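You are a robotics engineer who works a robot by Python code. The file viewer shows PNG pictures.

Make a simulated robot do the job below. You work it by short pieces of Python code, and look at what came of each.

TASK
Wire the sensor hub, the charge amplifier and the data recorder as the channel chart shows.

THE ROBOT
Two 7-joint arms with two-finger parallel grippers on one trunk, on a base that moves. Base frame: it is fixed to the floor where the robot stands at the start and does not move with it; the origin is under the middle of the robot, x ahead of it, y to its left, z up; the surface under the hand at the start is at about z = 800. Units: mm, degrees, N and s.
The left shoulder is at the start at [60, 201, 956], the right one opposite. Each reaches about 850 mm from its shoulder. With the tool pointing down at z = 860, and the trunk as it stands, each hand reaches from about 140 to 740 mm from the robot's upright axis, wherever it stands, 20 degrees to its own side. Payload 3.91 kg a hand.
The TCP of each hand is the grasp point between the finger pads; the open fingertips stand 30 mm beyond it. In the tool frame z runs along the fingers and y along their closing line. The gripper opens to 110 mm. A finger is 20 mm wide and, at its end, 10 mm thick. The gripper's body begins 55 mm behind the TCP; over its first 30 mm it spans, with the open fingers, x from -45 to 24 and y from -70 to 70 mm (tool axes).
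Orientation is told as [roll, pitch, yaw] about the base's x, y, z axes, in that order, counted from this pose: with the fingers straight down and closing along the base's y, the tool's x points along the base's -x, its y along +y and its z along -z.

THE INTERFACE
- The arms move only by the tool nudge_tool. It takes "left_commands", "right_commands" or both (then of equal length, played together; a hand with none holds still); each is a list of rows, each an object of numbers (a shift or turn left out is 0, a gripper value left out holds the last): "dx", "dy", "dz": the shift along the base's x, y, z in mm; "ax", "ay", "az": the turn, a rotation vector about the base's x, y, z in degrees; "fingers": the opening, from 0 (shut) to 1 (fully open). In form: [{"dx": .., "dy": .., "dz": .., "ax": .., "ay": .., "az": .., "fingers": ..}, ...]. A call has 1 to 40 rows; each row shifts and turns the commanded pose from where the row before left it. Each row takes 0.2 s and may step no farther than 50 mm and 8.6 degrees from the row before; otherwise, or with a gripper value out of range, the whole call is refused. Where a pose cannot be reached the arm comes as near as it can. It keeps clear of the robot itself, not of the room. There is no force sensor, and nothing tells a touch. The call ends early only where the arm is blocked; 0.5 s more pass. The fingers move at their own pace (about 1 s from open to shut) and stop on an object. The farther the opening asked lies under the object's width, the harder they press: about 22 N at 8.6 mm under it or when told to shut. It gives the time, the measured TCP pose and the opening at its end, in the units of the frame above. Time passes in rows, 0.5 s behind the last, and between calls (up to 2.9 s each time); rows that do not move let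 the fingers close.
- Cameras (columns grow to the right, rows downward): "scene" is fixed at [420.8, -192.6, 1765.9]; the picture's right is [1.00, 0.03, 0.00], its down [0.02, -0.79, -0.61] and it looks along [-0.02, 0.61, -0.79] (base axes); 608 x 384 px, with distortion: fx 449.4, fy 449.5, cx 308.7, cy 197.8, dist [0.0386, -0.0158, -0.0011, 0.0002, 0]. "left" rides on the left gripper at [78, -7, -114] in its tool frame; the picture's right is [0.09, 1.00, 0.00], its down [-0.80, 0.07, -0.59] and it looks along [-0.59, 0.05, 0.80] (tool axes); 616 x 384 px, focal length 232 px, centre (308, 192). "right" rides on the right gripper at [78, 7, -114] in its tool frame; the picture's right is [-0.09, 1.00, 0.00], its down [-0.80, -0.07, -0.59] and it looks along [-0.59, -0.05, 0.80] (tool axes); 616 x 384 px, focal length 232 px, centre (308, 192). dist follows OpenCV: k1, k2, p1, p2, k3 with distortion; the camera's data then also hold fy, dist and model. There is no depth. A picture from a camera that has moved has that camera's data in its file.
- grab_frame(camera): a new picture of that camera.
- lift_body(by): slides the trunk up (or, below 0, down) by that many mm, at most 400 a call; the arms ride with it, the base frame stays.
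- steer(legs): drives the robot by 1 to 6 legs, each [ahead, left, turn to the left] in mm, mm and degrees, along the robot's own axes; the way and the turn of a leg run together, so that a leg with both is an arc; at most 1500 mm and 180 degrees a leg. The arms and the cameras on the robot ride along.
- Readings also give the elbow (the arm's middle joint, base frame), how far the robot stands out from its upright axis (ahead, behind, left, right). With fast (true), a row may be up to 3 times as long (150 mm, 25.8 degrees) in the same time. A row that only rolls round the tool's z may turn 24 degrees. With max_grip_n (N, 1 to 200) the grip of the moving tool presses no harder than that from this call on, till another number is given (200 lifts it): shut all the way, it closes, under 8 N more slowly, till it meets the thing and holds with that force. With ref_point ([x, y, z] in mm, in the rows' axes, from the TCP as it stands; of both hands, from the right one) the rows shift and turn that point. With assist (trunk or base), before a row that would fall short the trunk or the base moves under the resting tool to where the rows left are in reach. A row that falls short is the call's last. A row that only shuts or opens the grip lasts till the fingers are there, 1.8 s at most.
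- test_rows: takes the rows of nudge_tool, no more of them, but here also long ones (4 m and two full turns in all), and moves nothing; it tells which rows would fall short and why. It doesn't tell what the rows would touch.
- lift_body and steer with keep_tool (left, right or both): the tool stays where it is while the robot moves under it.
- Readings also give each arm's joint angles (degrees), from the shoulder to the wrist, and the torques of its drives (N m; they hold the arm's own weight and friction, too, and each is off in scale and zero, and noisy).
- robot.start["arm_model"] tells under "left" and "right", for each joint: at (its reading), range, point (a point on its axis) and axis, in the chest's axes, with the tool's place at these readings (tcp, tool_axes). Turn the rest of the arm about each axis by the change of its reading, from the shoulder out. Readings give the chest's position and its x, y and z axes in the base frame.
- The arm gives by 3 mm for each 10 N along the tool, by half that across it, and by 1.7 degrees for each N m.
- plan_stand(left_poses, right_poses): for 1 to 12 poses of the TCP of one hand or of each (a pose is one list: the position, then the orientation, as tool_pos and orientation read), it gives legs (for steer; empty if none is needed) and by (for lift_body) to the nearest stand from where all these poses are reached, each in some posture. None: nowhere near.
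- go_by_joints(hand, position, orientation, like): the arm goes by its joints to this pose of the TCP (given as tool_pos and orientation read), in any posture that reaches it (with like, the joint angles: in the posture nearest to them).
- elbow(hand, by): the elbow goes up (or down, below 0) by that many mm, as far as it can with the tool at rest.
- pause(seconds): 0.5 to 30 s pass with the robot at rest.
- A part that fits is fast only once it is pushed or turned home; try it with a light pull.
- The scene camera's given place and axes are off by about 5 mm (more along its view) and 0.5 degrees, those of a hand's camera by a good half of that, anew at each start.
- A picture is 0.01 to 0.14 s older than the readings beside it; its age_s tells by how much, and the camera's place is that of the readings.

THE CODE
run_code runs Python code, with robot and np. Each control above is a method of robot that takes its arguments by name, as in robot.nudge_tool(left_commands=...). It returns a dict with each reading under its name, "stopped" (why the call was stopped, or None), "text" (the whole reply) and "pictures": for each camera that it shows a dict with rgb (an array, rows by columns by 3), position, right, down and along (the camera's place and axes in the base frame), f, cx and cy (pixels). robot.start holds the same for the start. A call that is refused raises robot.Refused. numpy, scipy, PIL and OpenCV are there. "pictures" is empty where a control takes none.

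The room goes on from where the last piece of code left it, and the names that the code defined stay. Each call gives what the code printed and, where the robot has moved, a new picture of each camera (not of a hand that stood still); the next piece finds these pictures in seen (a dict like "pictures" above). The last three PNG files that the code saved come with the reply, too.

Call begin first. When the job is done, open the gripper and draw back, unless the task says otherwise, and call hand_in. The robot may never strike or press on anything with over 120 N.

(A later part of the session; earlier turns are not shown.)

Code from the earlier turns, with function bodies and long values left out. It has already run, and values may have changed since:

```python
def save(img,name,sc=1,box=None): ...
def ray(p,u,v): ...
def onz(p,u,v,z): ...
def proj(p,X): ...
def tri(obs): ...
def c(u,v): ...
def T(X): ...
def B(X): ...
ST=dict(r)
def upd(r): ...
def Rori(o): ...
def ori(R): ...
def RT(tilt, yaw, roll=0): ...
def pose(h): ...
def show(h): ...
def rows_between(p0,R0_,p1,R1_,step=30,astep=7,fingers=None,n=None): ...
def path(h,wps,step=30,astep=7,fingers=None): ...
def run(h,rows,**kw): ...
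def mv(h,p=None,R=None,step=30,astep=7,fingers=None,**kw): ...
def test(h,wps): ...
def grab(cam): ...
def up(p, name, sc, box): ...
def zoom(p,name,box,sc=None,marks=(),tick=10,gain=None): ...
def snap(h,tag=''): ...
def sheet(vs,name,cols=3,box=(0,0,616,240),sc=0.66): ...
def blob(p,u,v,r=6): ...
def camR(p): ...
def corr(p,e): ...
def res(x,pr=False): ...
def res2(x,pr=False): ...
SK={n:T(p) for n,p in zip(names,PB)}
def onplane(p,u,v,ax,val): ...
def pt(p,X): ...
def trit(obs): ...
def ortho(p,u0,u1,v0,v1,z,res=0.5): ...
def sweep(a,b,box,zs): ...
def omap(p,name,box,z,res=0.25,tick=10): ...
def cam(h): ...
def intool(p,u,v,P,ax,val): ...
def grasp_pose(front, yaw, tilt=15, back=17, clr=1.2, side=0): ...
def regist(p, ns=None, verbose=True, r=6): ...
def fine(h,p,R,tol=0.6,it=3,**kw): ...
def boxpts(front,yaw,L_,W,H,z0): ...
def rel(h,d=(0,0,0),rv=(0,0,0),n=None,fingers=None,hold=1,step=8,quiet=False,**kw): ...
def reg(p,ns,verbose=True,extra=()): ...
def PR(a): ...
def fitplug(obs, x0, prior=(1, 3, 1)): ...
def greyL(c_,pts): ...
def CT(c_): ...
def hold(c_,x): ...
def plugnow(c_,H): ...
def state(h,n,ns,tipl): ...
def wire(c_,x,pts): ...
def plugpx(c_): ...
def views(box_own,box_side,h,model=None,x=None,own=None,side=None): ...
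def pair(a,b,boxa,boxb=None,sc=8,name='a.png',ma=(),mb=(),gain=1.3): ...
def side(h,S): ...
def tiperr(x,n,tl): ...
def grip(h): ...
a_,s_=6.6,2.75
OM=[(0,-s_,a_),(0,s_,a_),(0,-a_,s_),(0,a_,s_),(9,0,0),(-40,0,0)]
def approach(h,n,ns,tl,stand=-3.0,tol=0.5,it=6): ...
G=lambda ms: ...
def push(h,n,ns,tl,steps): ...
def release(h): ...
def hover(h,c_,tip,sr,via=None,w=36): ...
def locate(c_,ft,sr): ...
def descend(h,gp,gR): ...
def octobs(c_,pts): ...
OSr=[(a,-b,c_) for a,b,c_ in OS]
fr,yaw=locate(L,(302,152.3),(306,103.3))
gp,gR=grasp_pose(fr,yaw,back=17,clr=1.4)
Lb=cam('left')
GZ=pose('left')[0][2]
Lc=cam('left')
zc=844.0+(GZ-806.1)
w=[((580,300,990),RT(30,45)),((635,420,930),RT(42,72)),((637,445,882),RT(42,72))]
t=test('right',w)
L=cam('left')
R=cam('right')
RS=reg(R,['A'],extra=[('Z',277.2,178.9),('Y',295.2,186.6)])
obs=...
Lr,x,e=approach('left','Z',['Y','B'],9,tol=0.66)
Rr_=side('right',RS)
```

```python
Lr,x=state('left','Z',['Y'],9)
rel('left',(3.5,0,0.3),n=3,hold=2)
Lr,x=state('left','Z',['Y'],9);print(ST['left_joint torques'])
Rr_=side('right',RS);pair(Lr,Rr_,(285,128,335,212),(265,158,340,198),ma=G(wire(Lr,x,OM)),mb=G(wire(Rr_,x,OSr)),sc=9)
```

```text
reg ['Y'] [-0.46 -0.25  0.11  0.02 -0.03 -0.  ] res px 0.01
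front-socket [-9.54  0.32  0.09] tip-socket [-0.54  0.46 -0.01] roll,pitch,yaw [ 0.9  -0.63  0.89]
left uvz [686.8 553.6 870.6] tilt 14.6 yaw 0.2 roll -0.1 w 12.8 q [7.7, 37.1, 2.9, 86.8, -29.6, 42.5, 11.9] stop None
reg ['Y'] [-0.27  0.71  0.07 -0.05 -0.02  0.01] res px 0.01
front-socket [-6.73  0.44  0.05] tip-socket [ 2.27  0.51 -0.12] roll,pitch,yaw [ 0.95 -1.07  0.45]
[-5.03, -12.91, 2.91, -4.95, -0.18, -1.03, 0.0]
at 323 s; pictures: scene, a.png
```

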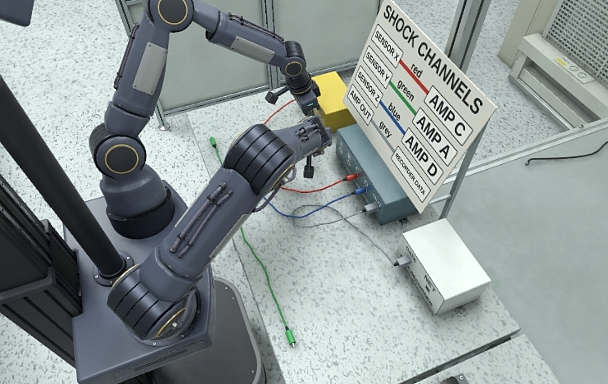

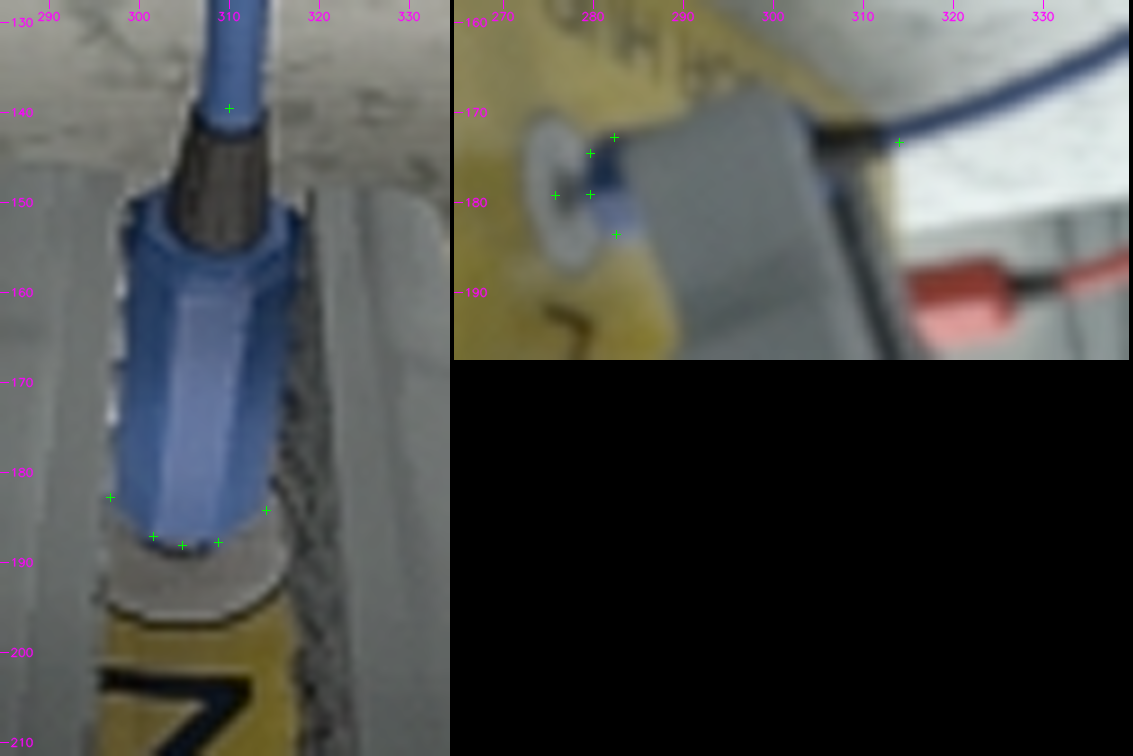

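```python
Lr,x=push('left','Z',['Y'],9,(4,3,3,2,1))
Rr_=side('right',RS);pair(Lr,Rr_,(285,128,335,212),(265,158,340,198),ma=G(wire(Lr,x,OM)),mb=G(wire(Rr_,np.r_[SK['Z'],0,0,0],OSr)),sc=9)
```

```text
cmd +4.0 front-socket [-5.1   0.55 -0.23] rpy [ 0.86 -1.15  0.48] tq [-5.54, -0.32, -1.48] w 12.8
cmd +3.0 front-socket [-1.43  0.38  0.08] rpy [ 0.89 -1.13  0.52] tq [-4.97, -0.26, -1.34] w 12.8
cmd +3.0 front-socket [-0.32  0.45 -0.03] rpy [ 0.89 -1.34  0.5 ] tq [-6.04, -0.35, -1.92] w 12.8
cmd +2.0 front-socket [-0.28  0.46 -0.16] rpy [ 0.95 -1.62  0.48] tq [-7.33, -0.49, -2.67] w 12.8
cmd +1.0 front-socket [-0.81  0.22  0.13] rpy [ 1.   -1.74  0.45] tq [-7.74, -0.55, -3.22] w 12.8
at 327 s; pictures: scene, left, a.png
```

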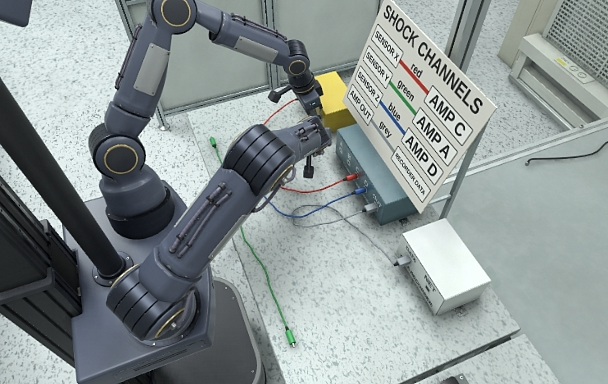

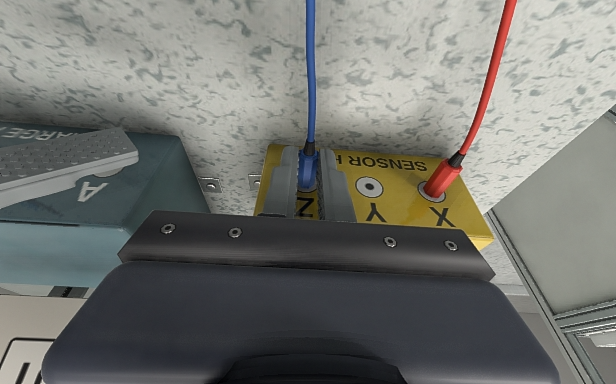

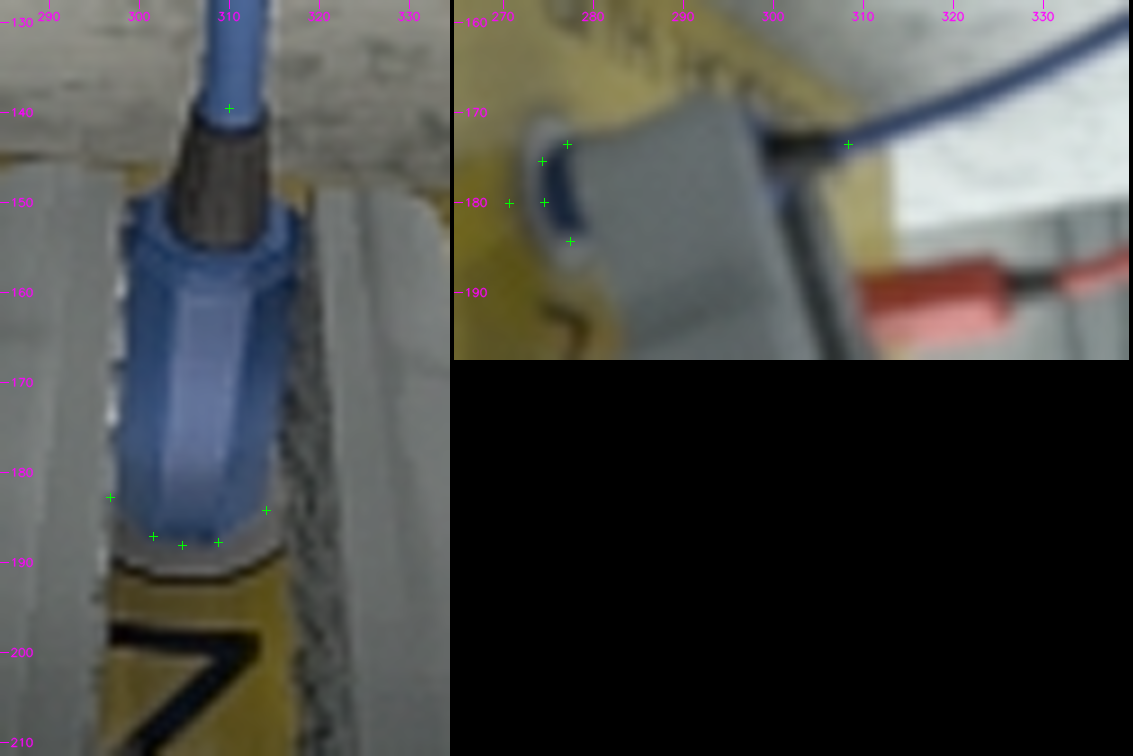

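```python
Lr,x=push('left','Z',['Y'],9,(-7,-2,4.5))
release('left')
Rr_=side('right',RS);Lr=reg(cam('left'),['Y']);x=np.r_[SK['Z'],0,0,0]
pair(Lr,Rr_,(280,100,340,180),(265,158,340,198),ma=G(wire(Lr,x,OM)),mb=G(wire(Rr_,x,OSr)),sc=9)
run('right',path('right',[((620,400,960),RT(40,65)),((540,200,1000),RT(15,10)),((440,10,950),RT(5,-40))],fingers=75/110));show('right')
run('left',path('left',[((640,560,960),RT(15,0)),((540,600,1000),RT(5,-10))],fingers=75/110));show('left')
```

```text
cmd -7.0 front-socket [-1.36 -0.07  0.58] rpy [ 1.11 -0.76  0.66] tq [-3.55, 0.17, -0.76] w 12.8
cmd -2.0 front-socket [-0.15  0.43 -0.48] rpy [ 1.01 -0.55  0.62] tq [-2.26, 0.24, 0.19] w 12.8
cmd +4.5 front-socket [-1.27 -0.07  0.53] rpy [ 1.09 -1.25  0.72] tq [-5.66, 0.06, -1.45] w 12.8
left uvz [695.7 554.  870.5] tilt 15.1 yaw 0.5 roll -0.3 w 27.8 q [7.6, 37.9, 2.9, 85.5, -29.4, 42.4, 11.8] stop None
left uvz [687.3 552.  910.6] tilt 15.1 yaw 0.4 roll -0.4 w 27.8 q [6.5, 33.2, 3.8, 85.9, -28.1, 47.1, 11.1] stop None
reg ['Y'] [ 0.78 -0.69 -0.26  0.06  0.06 -0.  ] res px 0.01
right uvz [439.4  10.4 950. ] tilt 5.0 yaw -39.8 roll 0.2 w 74.6 q [-91.4, 14.4, -100.0, 124.3, -10.3, 51.2, 36.8] stop None
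left uvz [535.6 601.3 998.9] tilt 5.3 yaw -10.3 roll 0.0 w 75.2 q [12.3, 8.2, 5.1, 99.9, -21.1, 65.4, -10.3] stop None
at 339 s; pictures: scene, right, left, a.png
```

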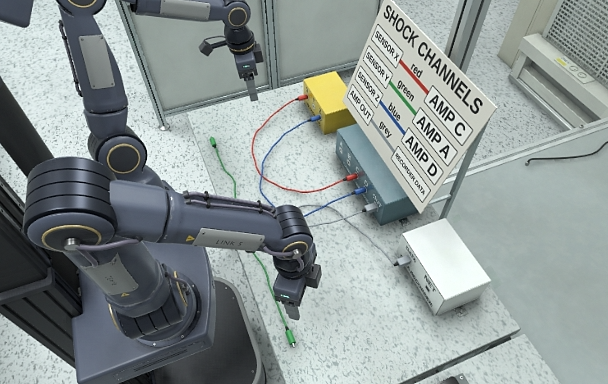

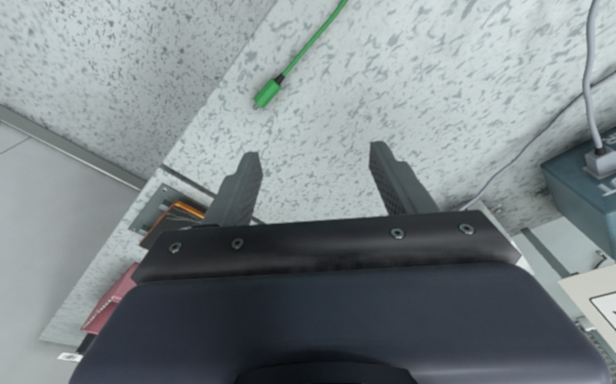

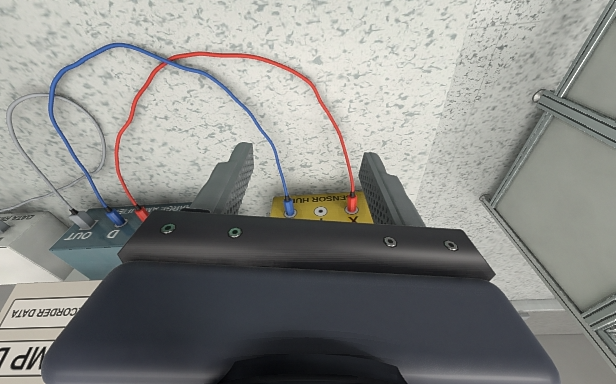

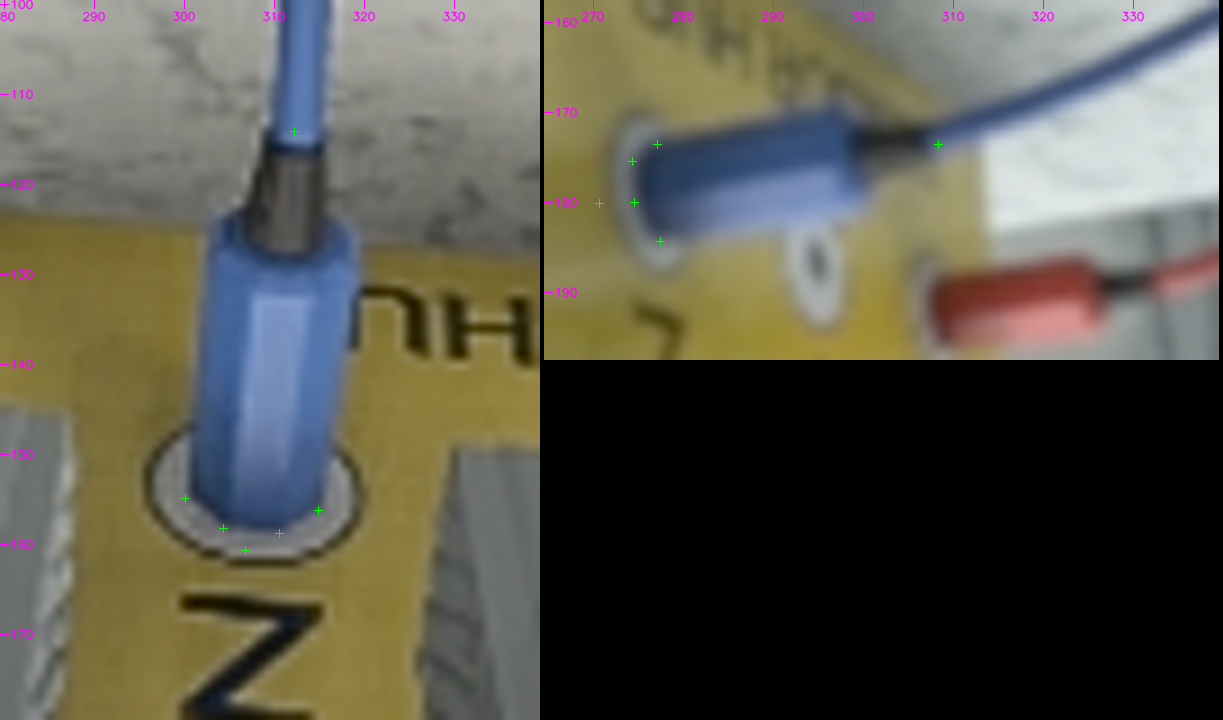

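```python
mv('right',(500,60,1000),RT(10,-10))
mv('left',(430,600,930),RT(5,60))
L=cam('left');zoom(L,'a.png',(260,30,420,150));
```

```text
right uvz [501.   59.8 998.7] tilt 9.9 yaw -9.8 roll -0.4 w 74.6 q [-80.3, 12.8, -77.2, 113.0, -12.0, 56.0, 18.1] stop None
left uvz [432.7 601.2 931.2] tilt 5.0 yaw 60.0 roll 0.1 w 75.2 q [11.6, -1.3, 0.0, 124.2, -29.6, 53.2, 65.6] stop None
at 343 s; pictures: scene, right, left, a.png
```

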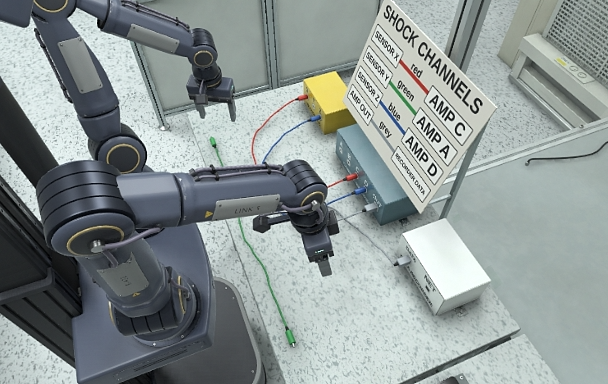

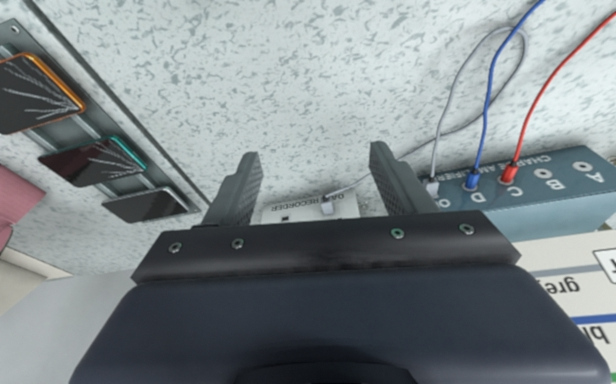

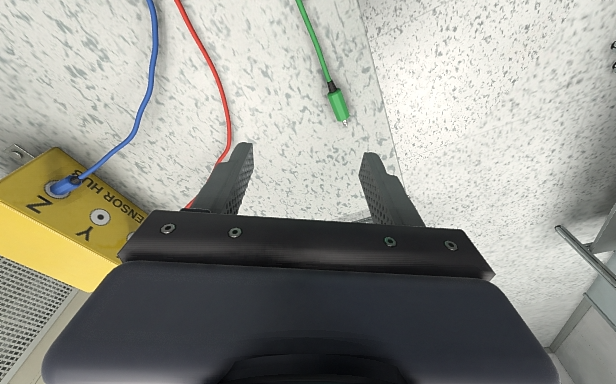

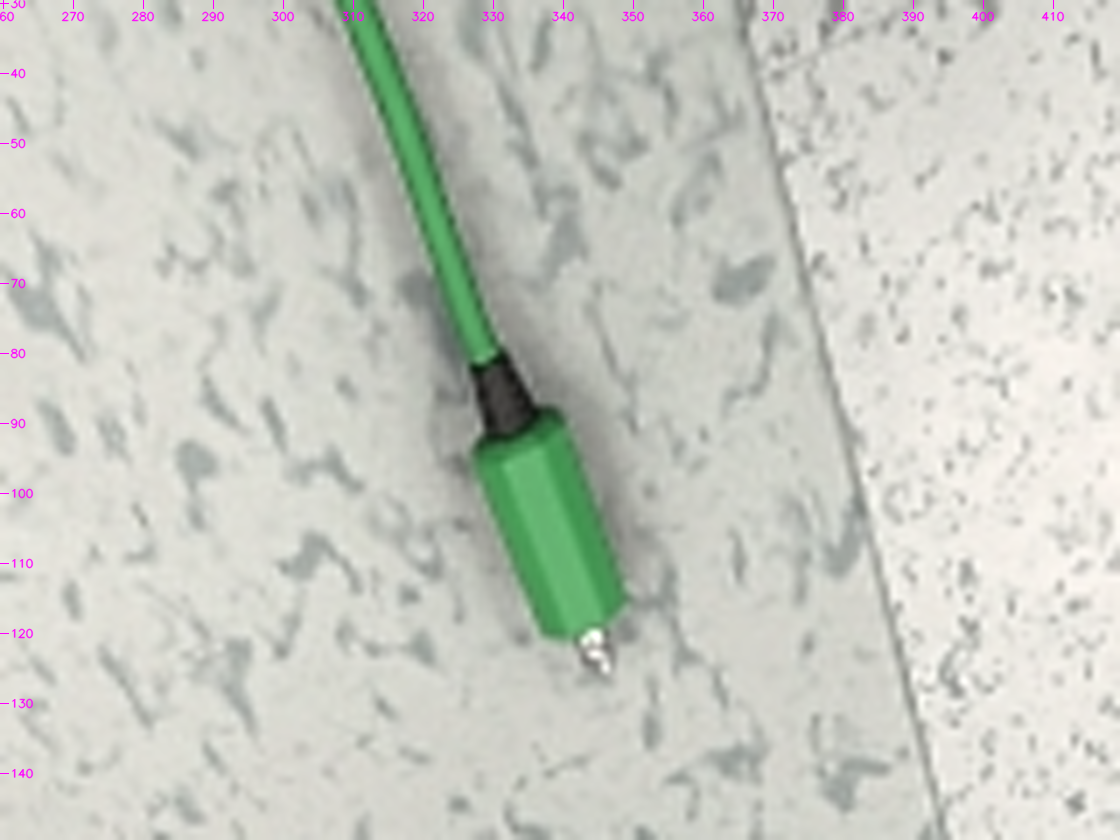

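```python
L=hover('left',L,(345.7,125.7),(329.2,80.5))
```

```text
front [403.21 628.03 806.2 ] yaw 89.4 len 49.7
every row is in reach
left uvz [402.8 601.4 865.3] tilt 15.0 yaw 89.2 roll 0.2 w 36.3 q [9.5, 7.4, -0.7, 135.4, -53.6, 44.4, 121.3] stop None
at 345 s; pictures: scene, left, a.png
```

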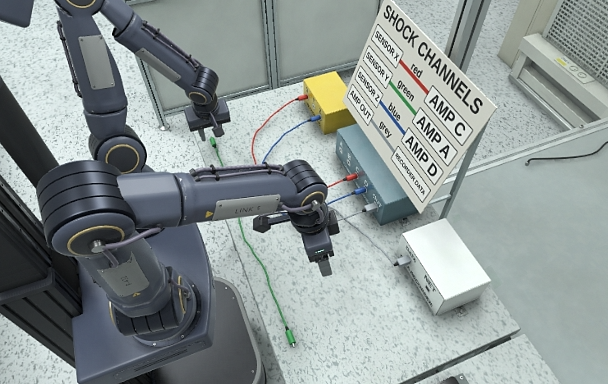

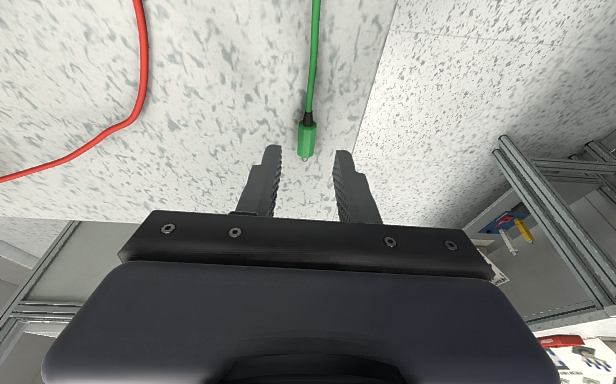

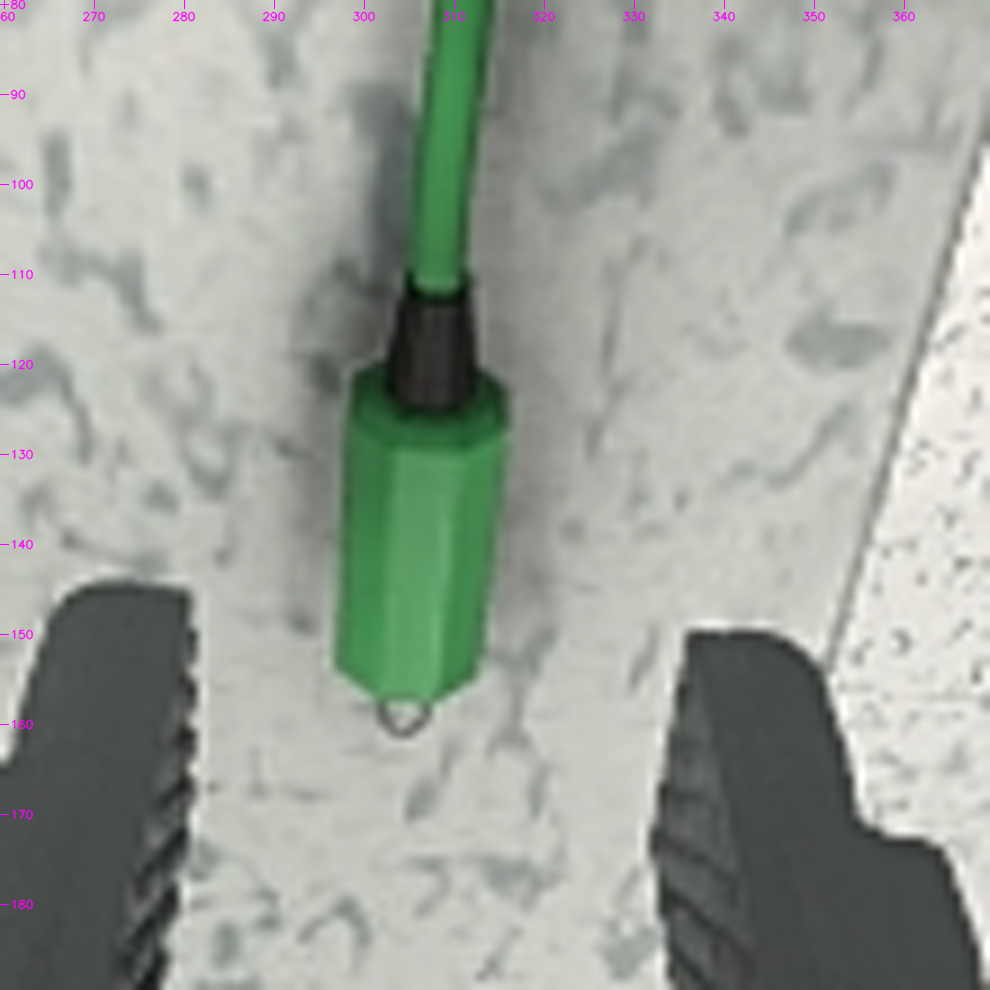

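```python
fr,yaw=locate(L,(304.7,157.4),(308.4,110.5))
gp,gR=grasp_pose(fr,yaw,back=17,clr=1.4);print(gp)
descend('left',gp,gR)
grip('left');Lb=cam('left');GZ=pose('left')[0][2]
rel('left',(5,-10,45),step=10);Lc=cam('left')
pair(Lb,Lc,(275,125,345,205))
zc=843.9+(GZ-806.1)
w=[((440,565,1000),RT(15,80)),((540,570,1060),RT(15,50)),((620,600,1020),RT(15,20)),((635,605,925),RT(15,0)),((668,605.2,zc+1),RT(15,0))]
t=test('left',w)
if 'every row' in t['text']:
    run('left',path('left',w,step=14));show('left')
```

```text
front [402.65 626.33 812.8 ] rear [402.56 587.01 806.2 ] len 39.3 yaw 89.9
[402.59 601.57 832.37]
left uvz [403.4 603.  838.1] tilt 14.7 yaw 89.7 roll -0.2 w 36.3 q [10.5, 12.4, -3.0, 136.4, -60.2, 38.9, 127.4] stop None
left uvz [403.1 601.5 832.4] tilt 14.7 yaw 89.8 roll -0.3 w 36.3 q [10.2, 13.6, -3.3, 136.8, -61.9, 37.9, 129.7] stop None
left uvz [402.8 601.6 832.2] tilt 15.1 yaw 89.7 roll -0.2 w 12.5 q [9.9, 13.8, -3.4, 136.9, -62.5, 38.1, 130.5] stop None
left uvz [407.8 591.6 877.3] tilt 15.1 yaw 89.7 roll -0.2 w 12.4 q [7.2, 5.9, 0.4, 134.6, -51.0, 47.4, 121.4] stop None
every row is in reach
left uvz [667.2 606.8 870.6] tilt 14.6 yaw 0.5 roll 0.1 w 12.5 q [18.9, 34.0, 10.0, 89.0, -33.0, 42.7, 8.4] stop None
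at 359 s; pictures: scene, left, a.png
```

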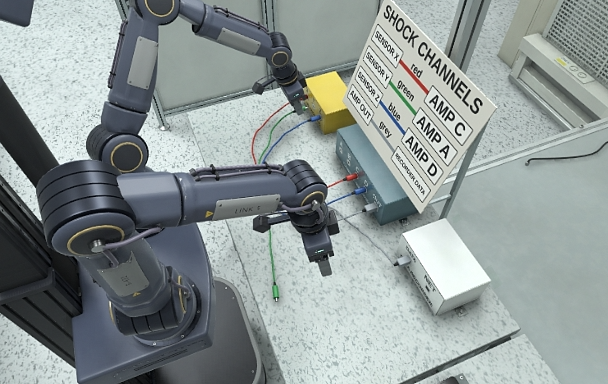

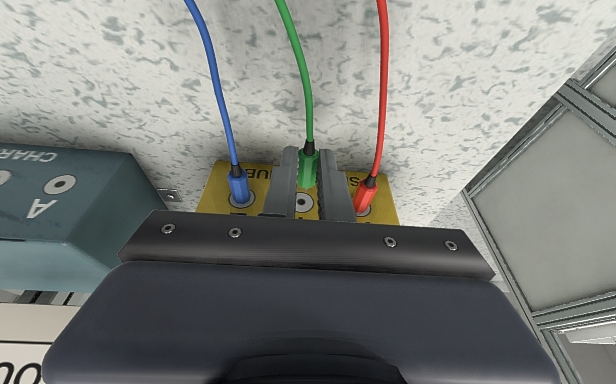

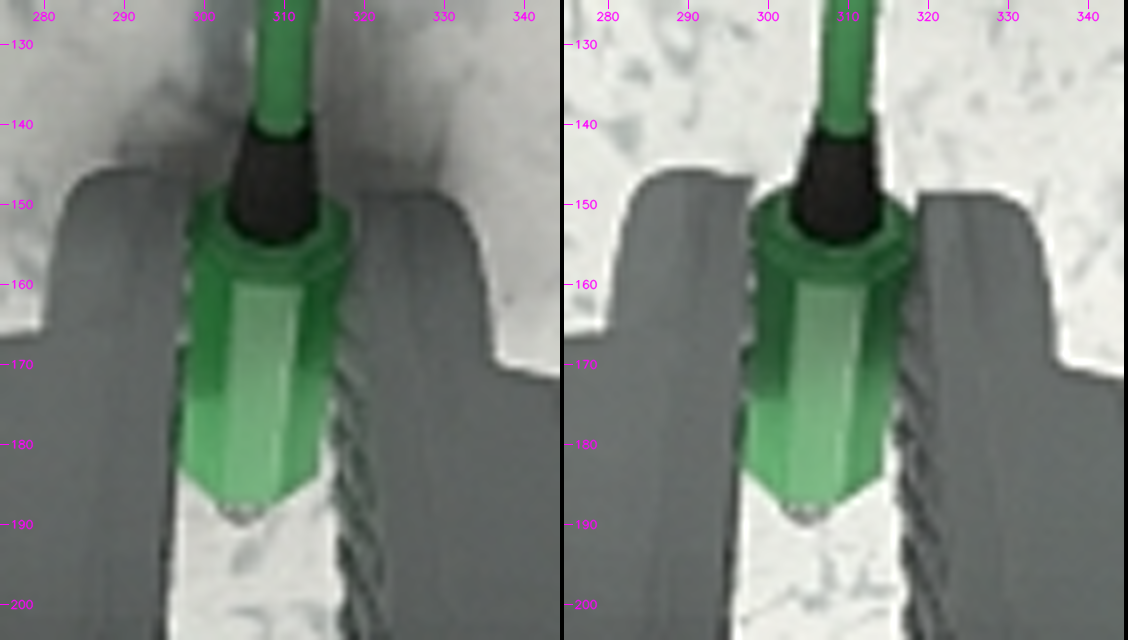

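```python
L=cam('left');regist(L,['Y','A','B'])
w=[((580,300,1000),RT(28,45)),((635,450,950),RT(35,72)),((640,485,900),RT(35,72))]
t=test('right',w)
if 'every row' in t['text']:
    run('right',path('right',w,step=20,fingers=75/110));show('right')
R=cam('right');regist(R,['Y','A','B'])
zoom(L,'a.png',(280,125,340,215),gain=1.3);zoom(R,'b.png',(255,150,350,210),gain=1.3);
```

```text
Y [300.85 201.49  37.67  -1.27  -0.72]
   A [ 59.39 183.74  46.03  -2.59  -0.81]
every row is in reach
right uvz [640.8 482.6 899.7] tilt 34.8 yaw 71.9 roll -0.0 w 74.6 q [-40.3, 59.5, -8.9, 72.0, 21.9, 34.2, -53.9] stop None
   Y [296.07 175.71 270.52  10.56  -7.11]
   A [108.14  65.66 139.89   0.74   1.28]
at 365 s; pictures: scene, right, a.png, b.png
```

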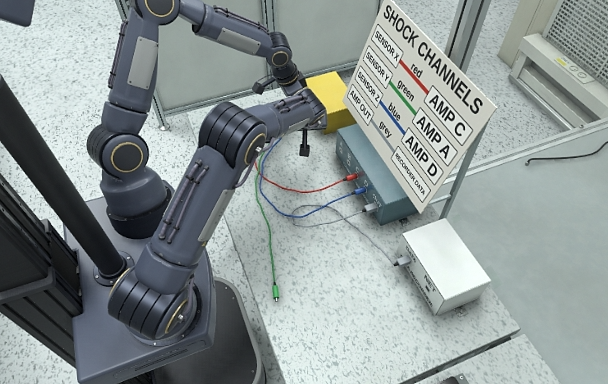

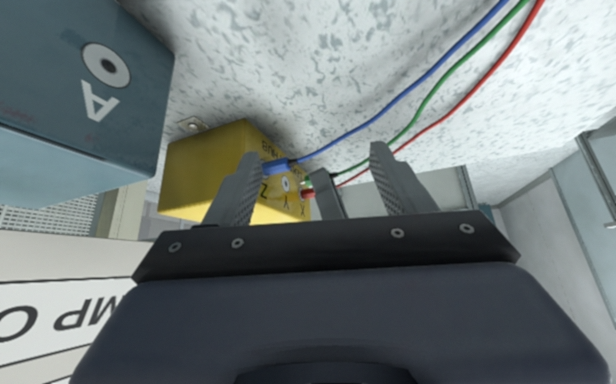

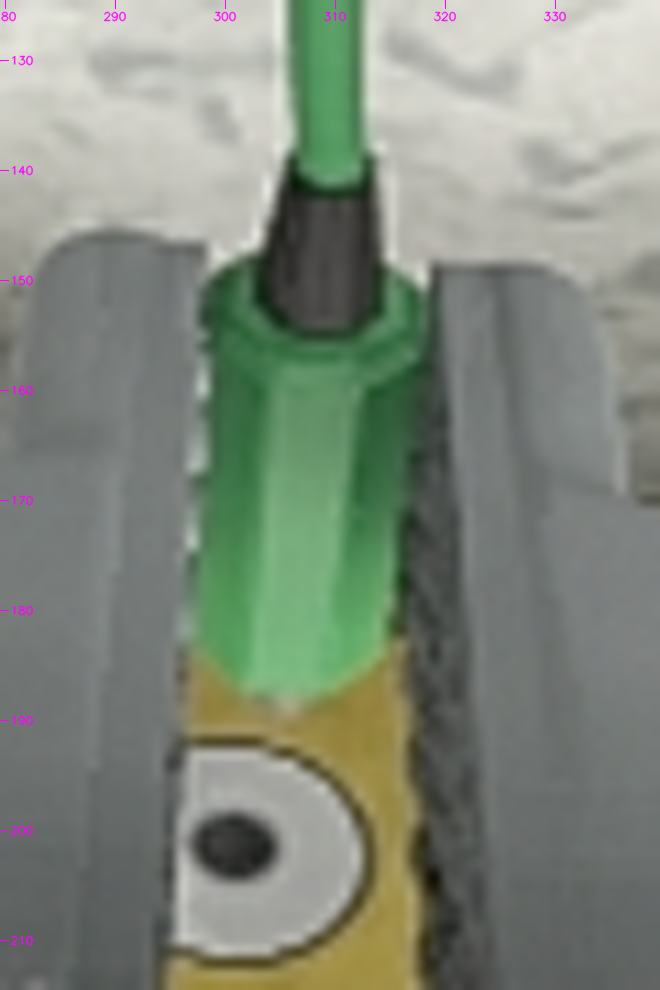

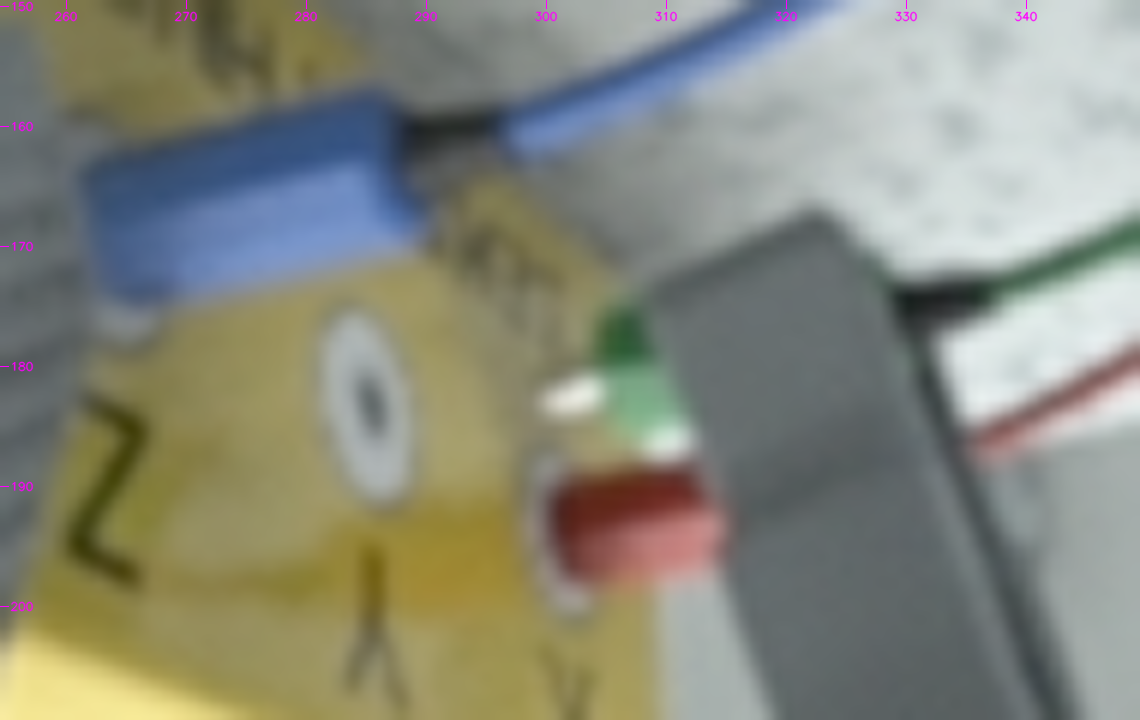

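```python
L2=cam('left');print(blob(L2,301,201.5),blob(L,301,201.5))
Lr=reg(L,['Y','A']);RS=reg(R,['A'],extra=[('Y',285.2,183.3)])
obs=octobs(Lr,[(301.8,187.4),(308.5,187.9),(304,159.4),(312.2,160.1),(296.8,183.2),(314.7,184.4),(309.8,139.3)])+[(RS,(0,-a_,s_),(304.6,180.2)),(RS,(0,-a_,-s_),(304.3,176)),(RS,(9,0,0),(299.2,182.2)),(RS,(-40,0,0),(336.8,173.8))]
x=fitplug(obs,[693,607,843,0,0,0],prior=(3,3,1));HP=hold(Lr,x);print(tiperr(x,'Y',9))
pair(Lr,RS,(285,128,335,212),(272,160,347,200),ma=G(wire(Lr,x,OM)),mb=G(wire(RS,x,OSr)),sc=9,name='b.png')
run('right',path('right',[((625,420,950),RT(35,70)),((570,300,980),RT(25,45))]));show('right')
Lr,x=state('left','Y',['Y','A'],9);e=tiperr(x,'Y',9)
rel('left',(-11-e[0],-0.6*e[1],-0.6*e[2]),n=2,hold=2)
Lr,x=state('left','Y',['Y','A'],9)
zoom(Lr,'a.png',(285,128,335,212),marks=G(wire(Lr,x,OM)));
```

```text
(np.float64(300.5086656441718), np.float64(201.27405419222904), np.float64(38.203125)) (np.float64(300.84557756117795), np.float64(201.493648900871), np.float64(37.671875))
reg ['Y', 'A'] [ 0.72  0.5   0.6  -0.04  0.1   0.  ] res px 0.01
reg ['A', 'Y'] [ 0.11 -0.2  -0.69  0.08  0.06 -0.04] res px 0.02
plug [692.49 607.09 844.61   1.82   0.22   1.29] res [-0.2 -0.1  0.5  0.1 -0.2  0.2  0.   0.3  0.1 -0.2 -0.4  0.1  0.2 -0.5
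 -0.7  0.3 -0.6  0.3  0.2 -0.5  0.8 -0.1]
[-18.57   2.1    0.76]
right uvz [568.9 299.3 980.2] tilt 25.2 yaw 44.9 roll 0.4 w 74.6 q [-58.6, 30.8, -35.2, 102.4, 12.6, 37.4, -27.9] stop None
reg ['Y', 'A'] [-0.81 -0.32  0.64  0.02 -0.01  0.1 ] res px 0.02
front-socket [-27.04   2.07   0.54] tip-socket [-18.04   2.27   0.57] roll,pitch,yaw [1.76 0.19 1.24]
left uvz [675.  605.1 869.7] tilt 14.6 yaw 0.5 roll 0.1 w 12.4 q [18.4, 35.0, 10.0, 87.4, -32.9, 43.5, 8.5] stop None
reg ['Y', 'A'] [-0.33 -0.24  0.01  0.02 -0.02  0.02] res px 0.0
front-socket [-20.19   0.4    0.3 ] tip-socket [-11.19   0.59   0.32] roll,pitch,yaw [1.76 0.15 1.22]
at 369 s; pictures: scene, right, left, b.png, a.png
```

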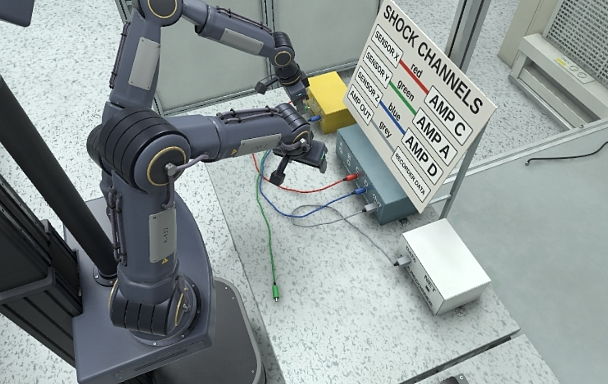

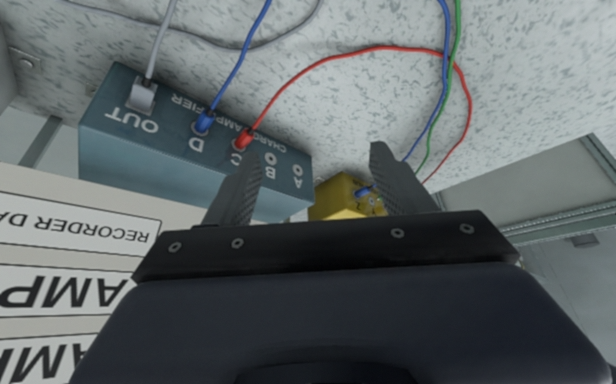

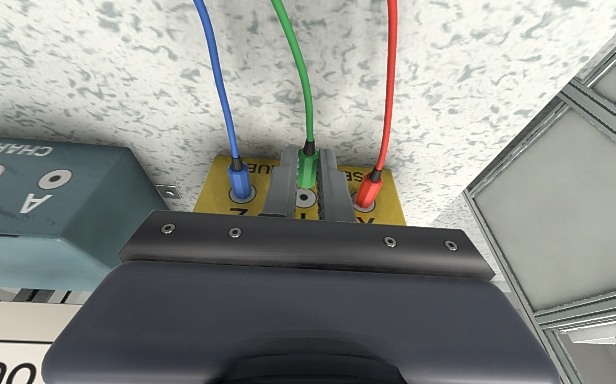

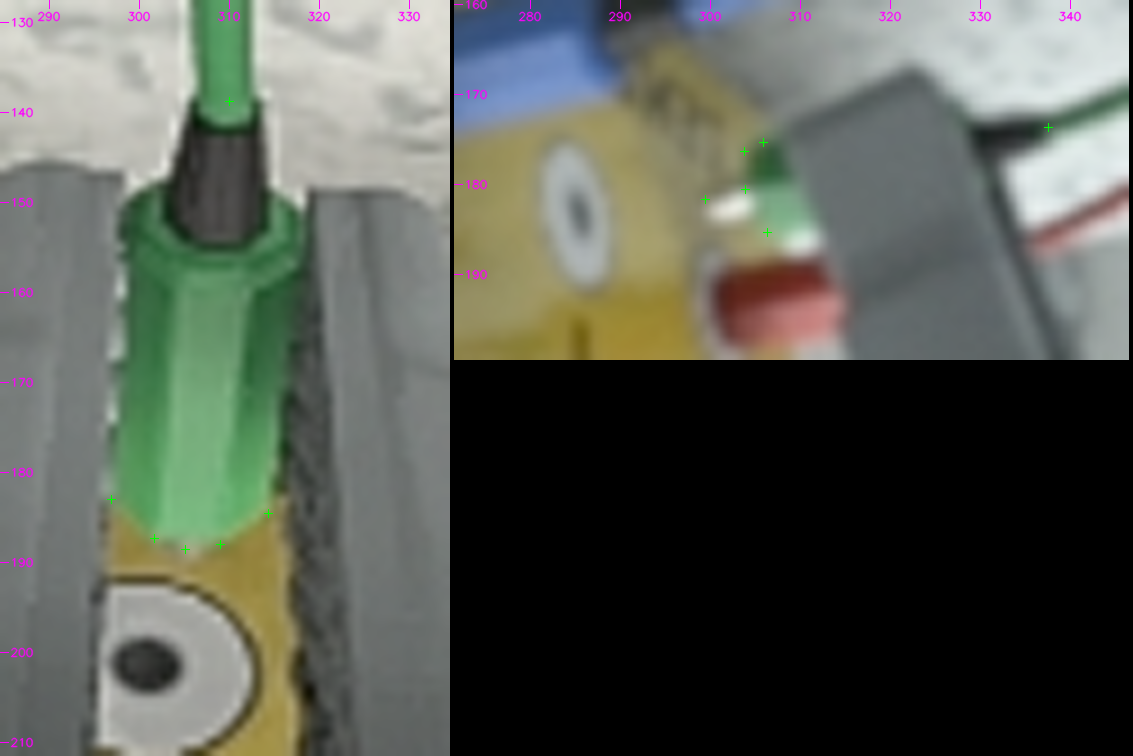

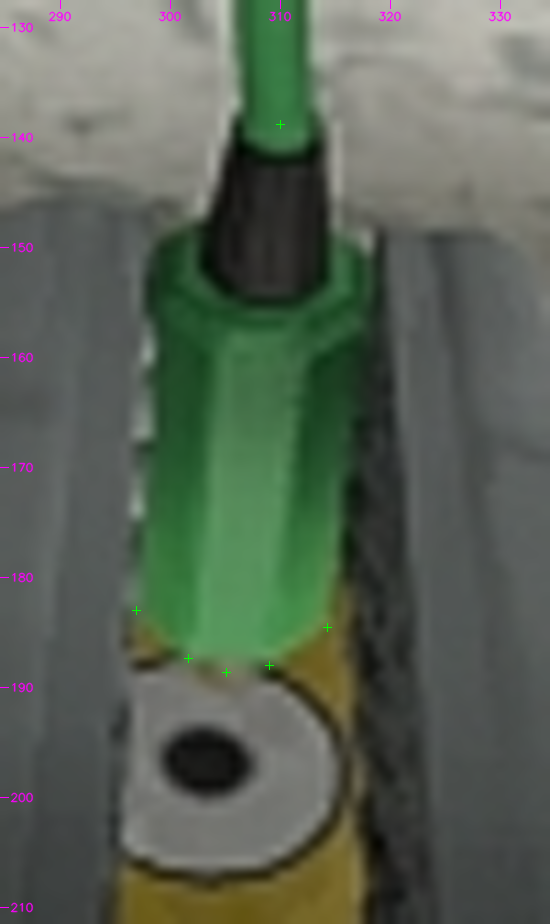

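```python
rel('left',(7.5,-0.3,-0.1),n=3,hold=2)
Lr,x=state('left','Y',['A'],9)
ring=[tuple(q)+((255,0,0),) for q in pt(Lr,[SK['Y']+11.3*np.array([0,np.sin(t),np.cos(t)]) for t in np.radians([-60,-30,0,30,60,90])]+[SK['Y']+[0,0,3.3]])]
zoom(Lr,'a.png',(285,165,330,210),marks=G(wire(Lr,x,OM))+ring);
```

```text
left uvz [682.  601.6 870.8] tilt 14.6 yaw 0.5 roll -0.0 w 12.4 q [18.0, 36.0, 10.1, 85.6, -32.8, 44.3, 8.3] stop None
reg ['A'] [ 0.16  0.36  0.21 -0.03  0.03 -0.03] res px 0.0
front-socket [-12.94  -0.63   0.67] tip-socket [-3.95 -0.44  0.71] roll,pitch,yaw [1.73 0.22 1.25]
at 370 s; pictures: scene, left, a.png
```

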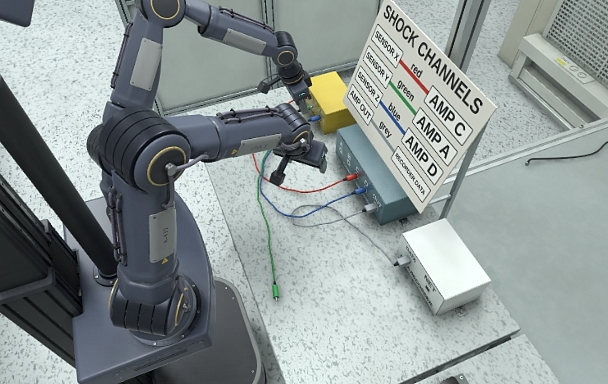

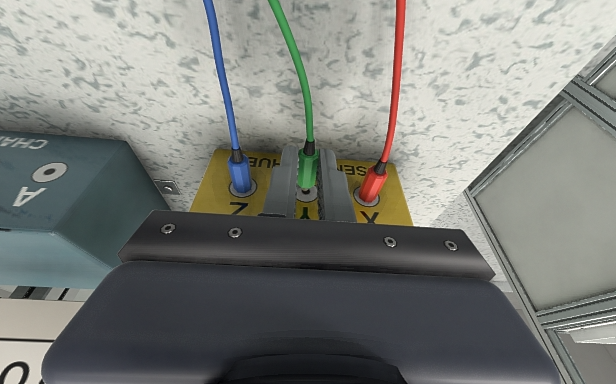

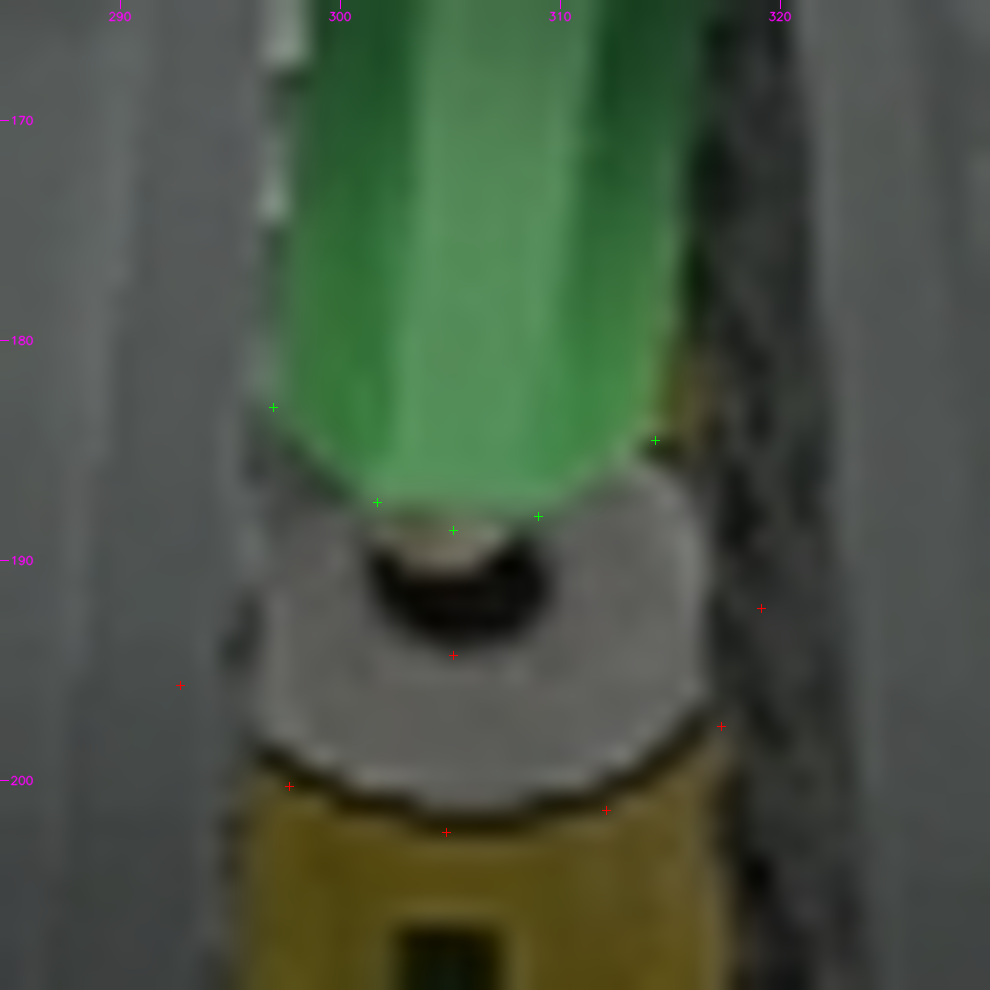

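```python
rel('left',(7.3,0.2,-0.5),n=5,hold=2)
Lr,x=state('left','Y',['A'],9);print(ST['left_joint torques'])
if x[0]-SK['Y'][0]>-7.8 and ST['left_joint torques'][5]>-1.3:
    Lr,x=push('left','Y',['A'],9,(4,3,3,2,1))
zoom(Lr,'a.png',(285,128,335,212),marks=G(wire(Lr,x,OM)));
```

```text
left uvz [687.8 605.2 870.2] tilt 14.6 yaw 0.2 roll -0.2 w 12.4 q [18.2, 37.1, 10.3, 83.9, -32.5, 45.0, 7.4] stop None
reg ['A'] [ 0.04  0.16  0.07 -0.01  0.01 -0.01] res px 0.0
front-socket [-7.16  1.04  0.14] tip-socket [1.83 1.18 0.18] roll,pitch,yaw [1.54 0.24 0.89]
[-5.65, -14.15, 3.96, -4.95, -0.08, -1.0, 0.05]
cmd +4.0 front-socket [-5.1   0.94  0.13] rpy [ 1.58 -0.15  0.84] tq [-5.79, -0.06, -1.67] w 12.4
cmd +3.0 front-socket [-1.9   0.66  0.29] rpy [ 1.69 -0.06  0.94] tq [-5.78, -0.1, -1.78] w 12.4
cmd +3.0 front-socket [ 0.35 -0.07 -0.28] rpy [ 1.7  -0.17  0.93] tq [-5.95, -0.02, -1.92] w 12.4
cmd +2.0 front-socket [ 0.16 -0.05 -0.25] rpy [ 1.75 -0.37  1.  ] tq [-6.6, -0.03, -2.76] w 12.4
cmd +1.0 front-socket [-0.29  0.43  0.05] rpy [ 1.72 -0.57  0.94] tq [-7.21, -0.15, -2.95] w 12.4
at 375 s; pictures: scene, left, a.png
```

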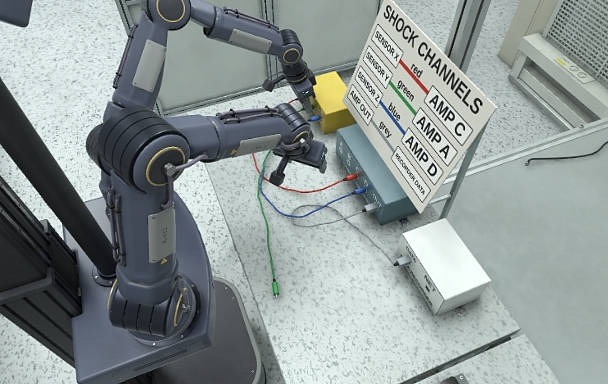

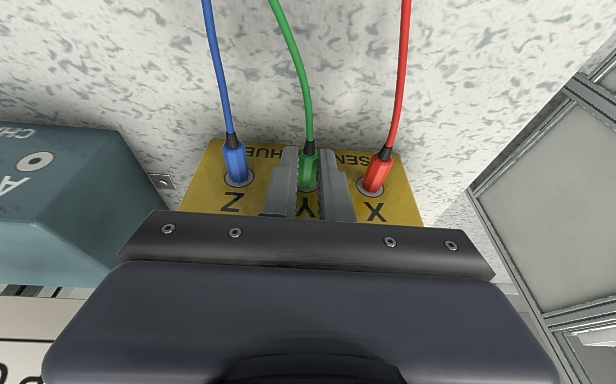

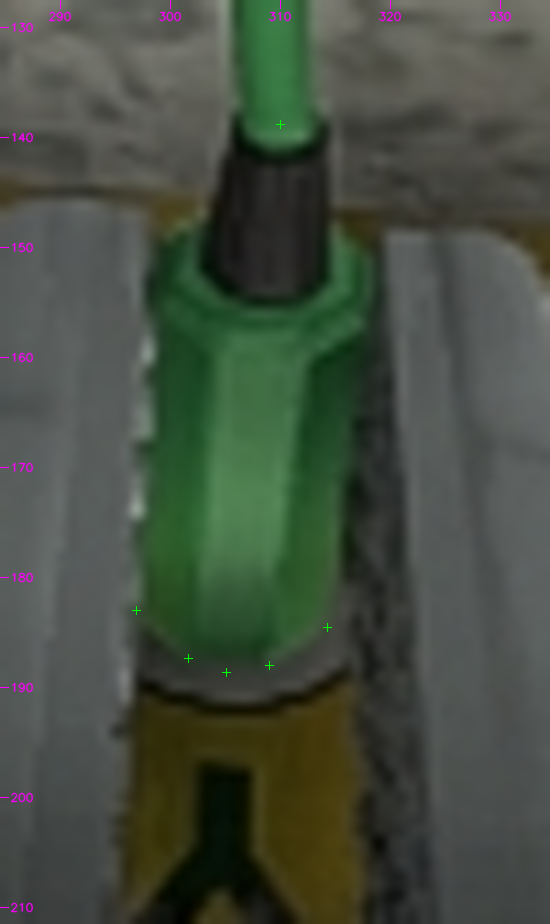

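```python
Lr,x=push('left','Y',['A'],9,(-7,-2,4.5))
release('left')
Lr=reg(cam('left'),['A']);x=np.r_[SK['Y'],0,0,0]
zoom(Lr,'a.png',(235,95,380,180),marks=G(wire(Lr,x,OM)))
run('left',path('left',[((640,610,960),RT(15,0)),((560,640,1010),RT(25,-40))],fingers=75/110));show('left')
run('right',path('right',[((520,200,990),RT(15,0)),((450,130,940),RT(5,-70))],fingers=75/110));show('right')
R=cam('right');zoom(R,'b.png',(200,20,400,160));
```

```text
cmd -7.0 front-socket [-0.56  1.57  1.13] rpy [1.84 0.43 0.91] tq [-3.29, 0.29, -0.44] w 12.4
cmd -2.0 front-socket [-0.47  0.9   0.25] rpy [1.72 0.75 1.1 ] tq [-2.3, 0.46, 0.48] w 12.4
cmd +4.5 front-socket [0.18 0.3  0.13] rpy [1.79 0.19 0.99] tq [-4.65, 0.2, -1.19] w 12.4
left uvz [697.6 603.5 871.6] tilt 14.9 yaw 0.3 roll -0.4 w 27.5 q [17.9, 37.9, 10.4, 82.2, -32.1, 45.5, 7.1] stop None
left uvz [686.3 603.3 910.3] tilt 14.9 yaw 0.4 roll -0.3 w 27.5 q [17.2, 33.2, 11.3, 82.9, -30.5, 49.7, 6.3] stop None
reg ['A'] [-0.43  0.18 -0.37 -0.01 -0.06 -0.02] res px 0.01
left uvz [ 560.2  639.9 1010.6] tilt 25.0 yaw -40.2 roll 0.5 w 75.6 q [42.3, 7.3, 22.0, 96.8, 0.9, 57.0, -64.5] stop None
right uvz [449.3 130.9 940.1] tilt 5.3 yaw -69.9 roll -0.3 w 74.6 q [-87.0, 40.9, -84.8, 121.7, 19.1, 55.3, 61.8] stop None
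at 388 s; pictures: scene, right, left, a.png, b.png
```

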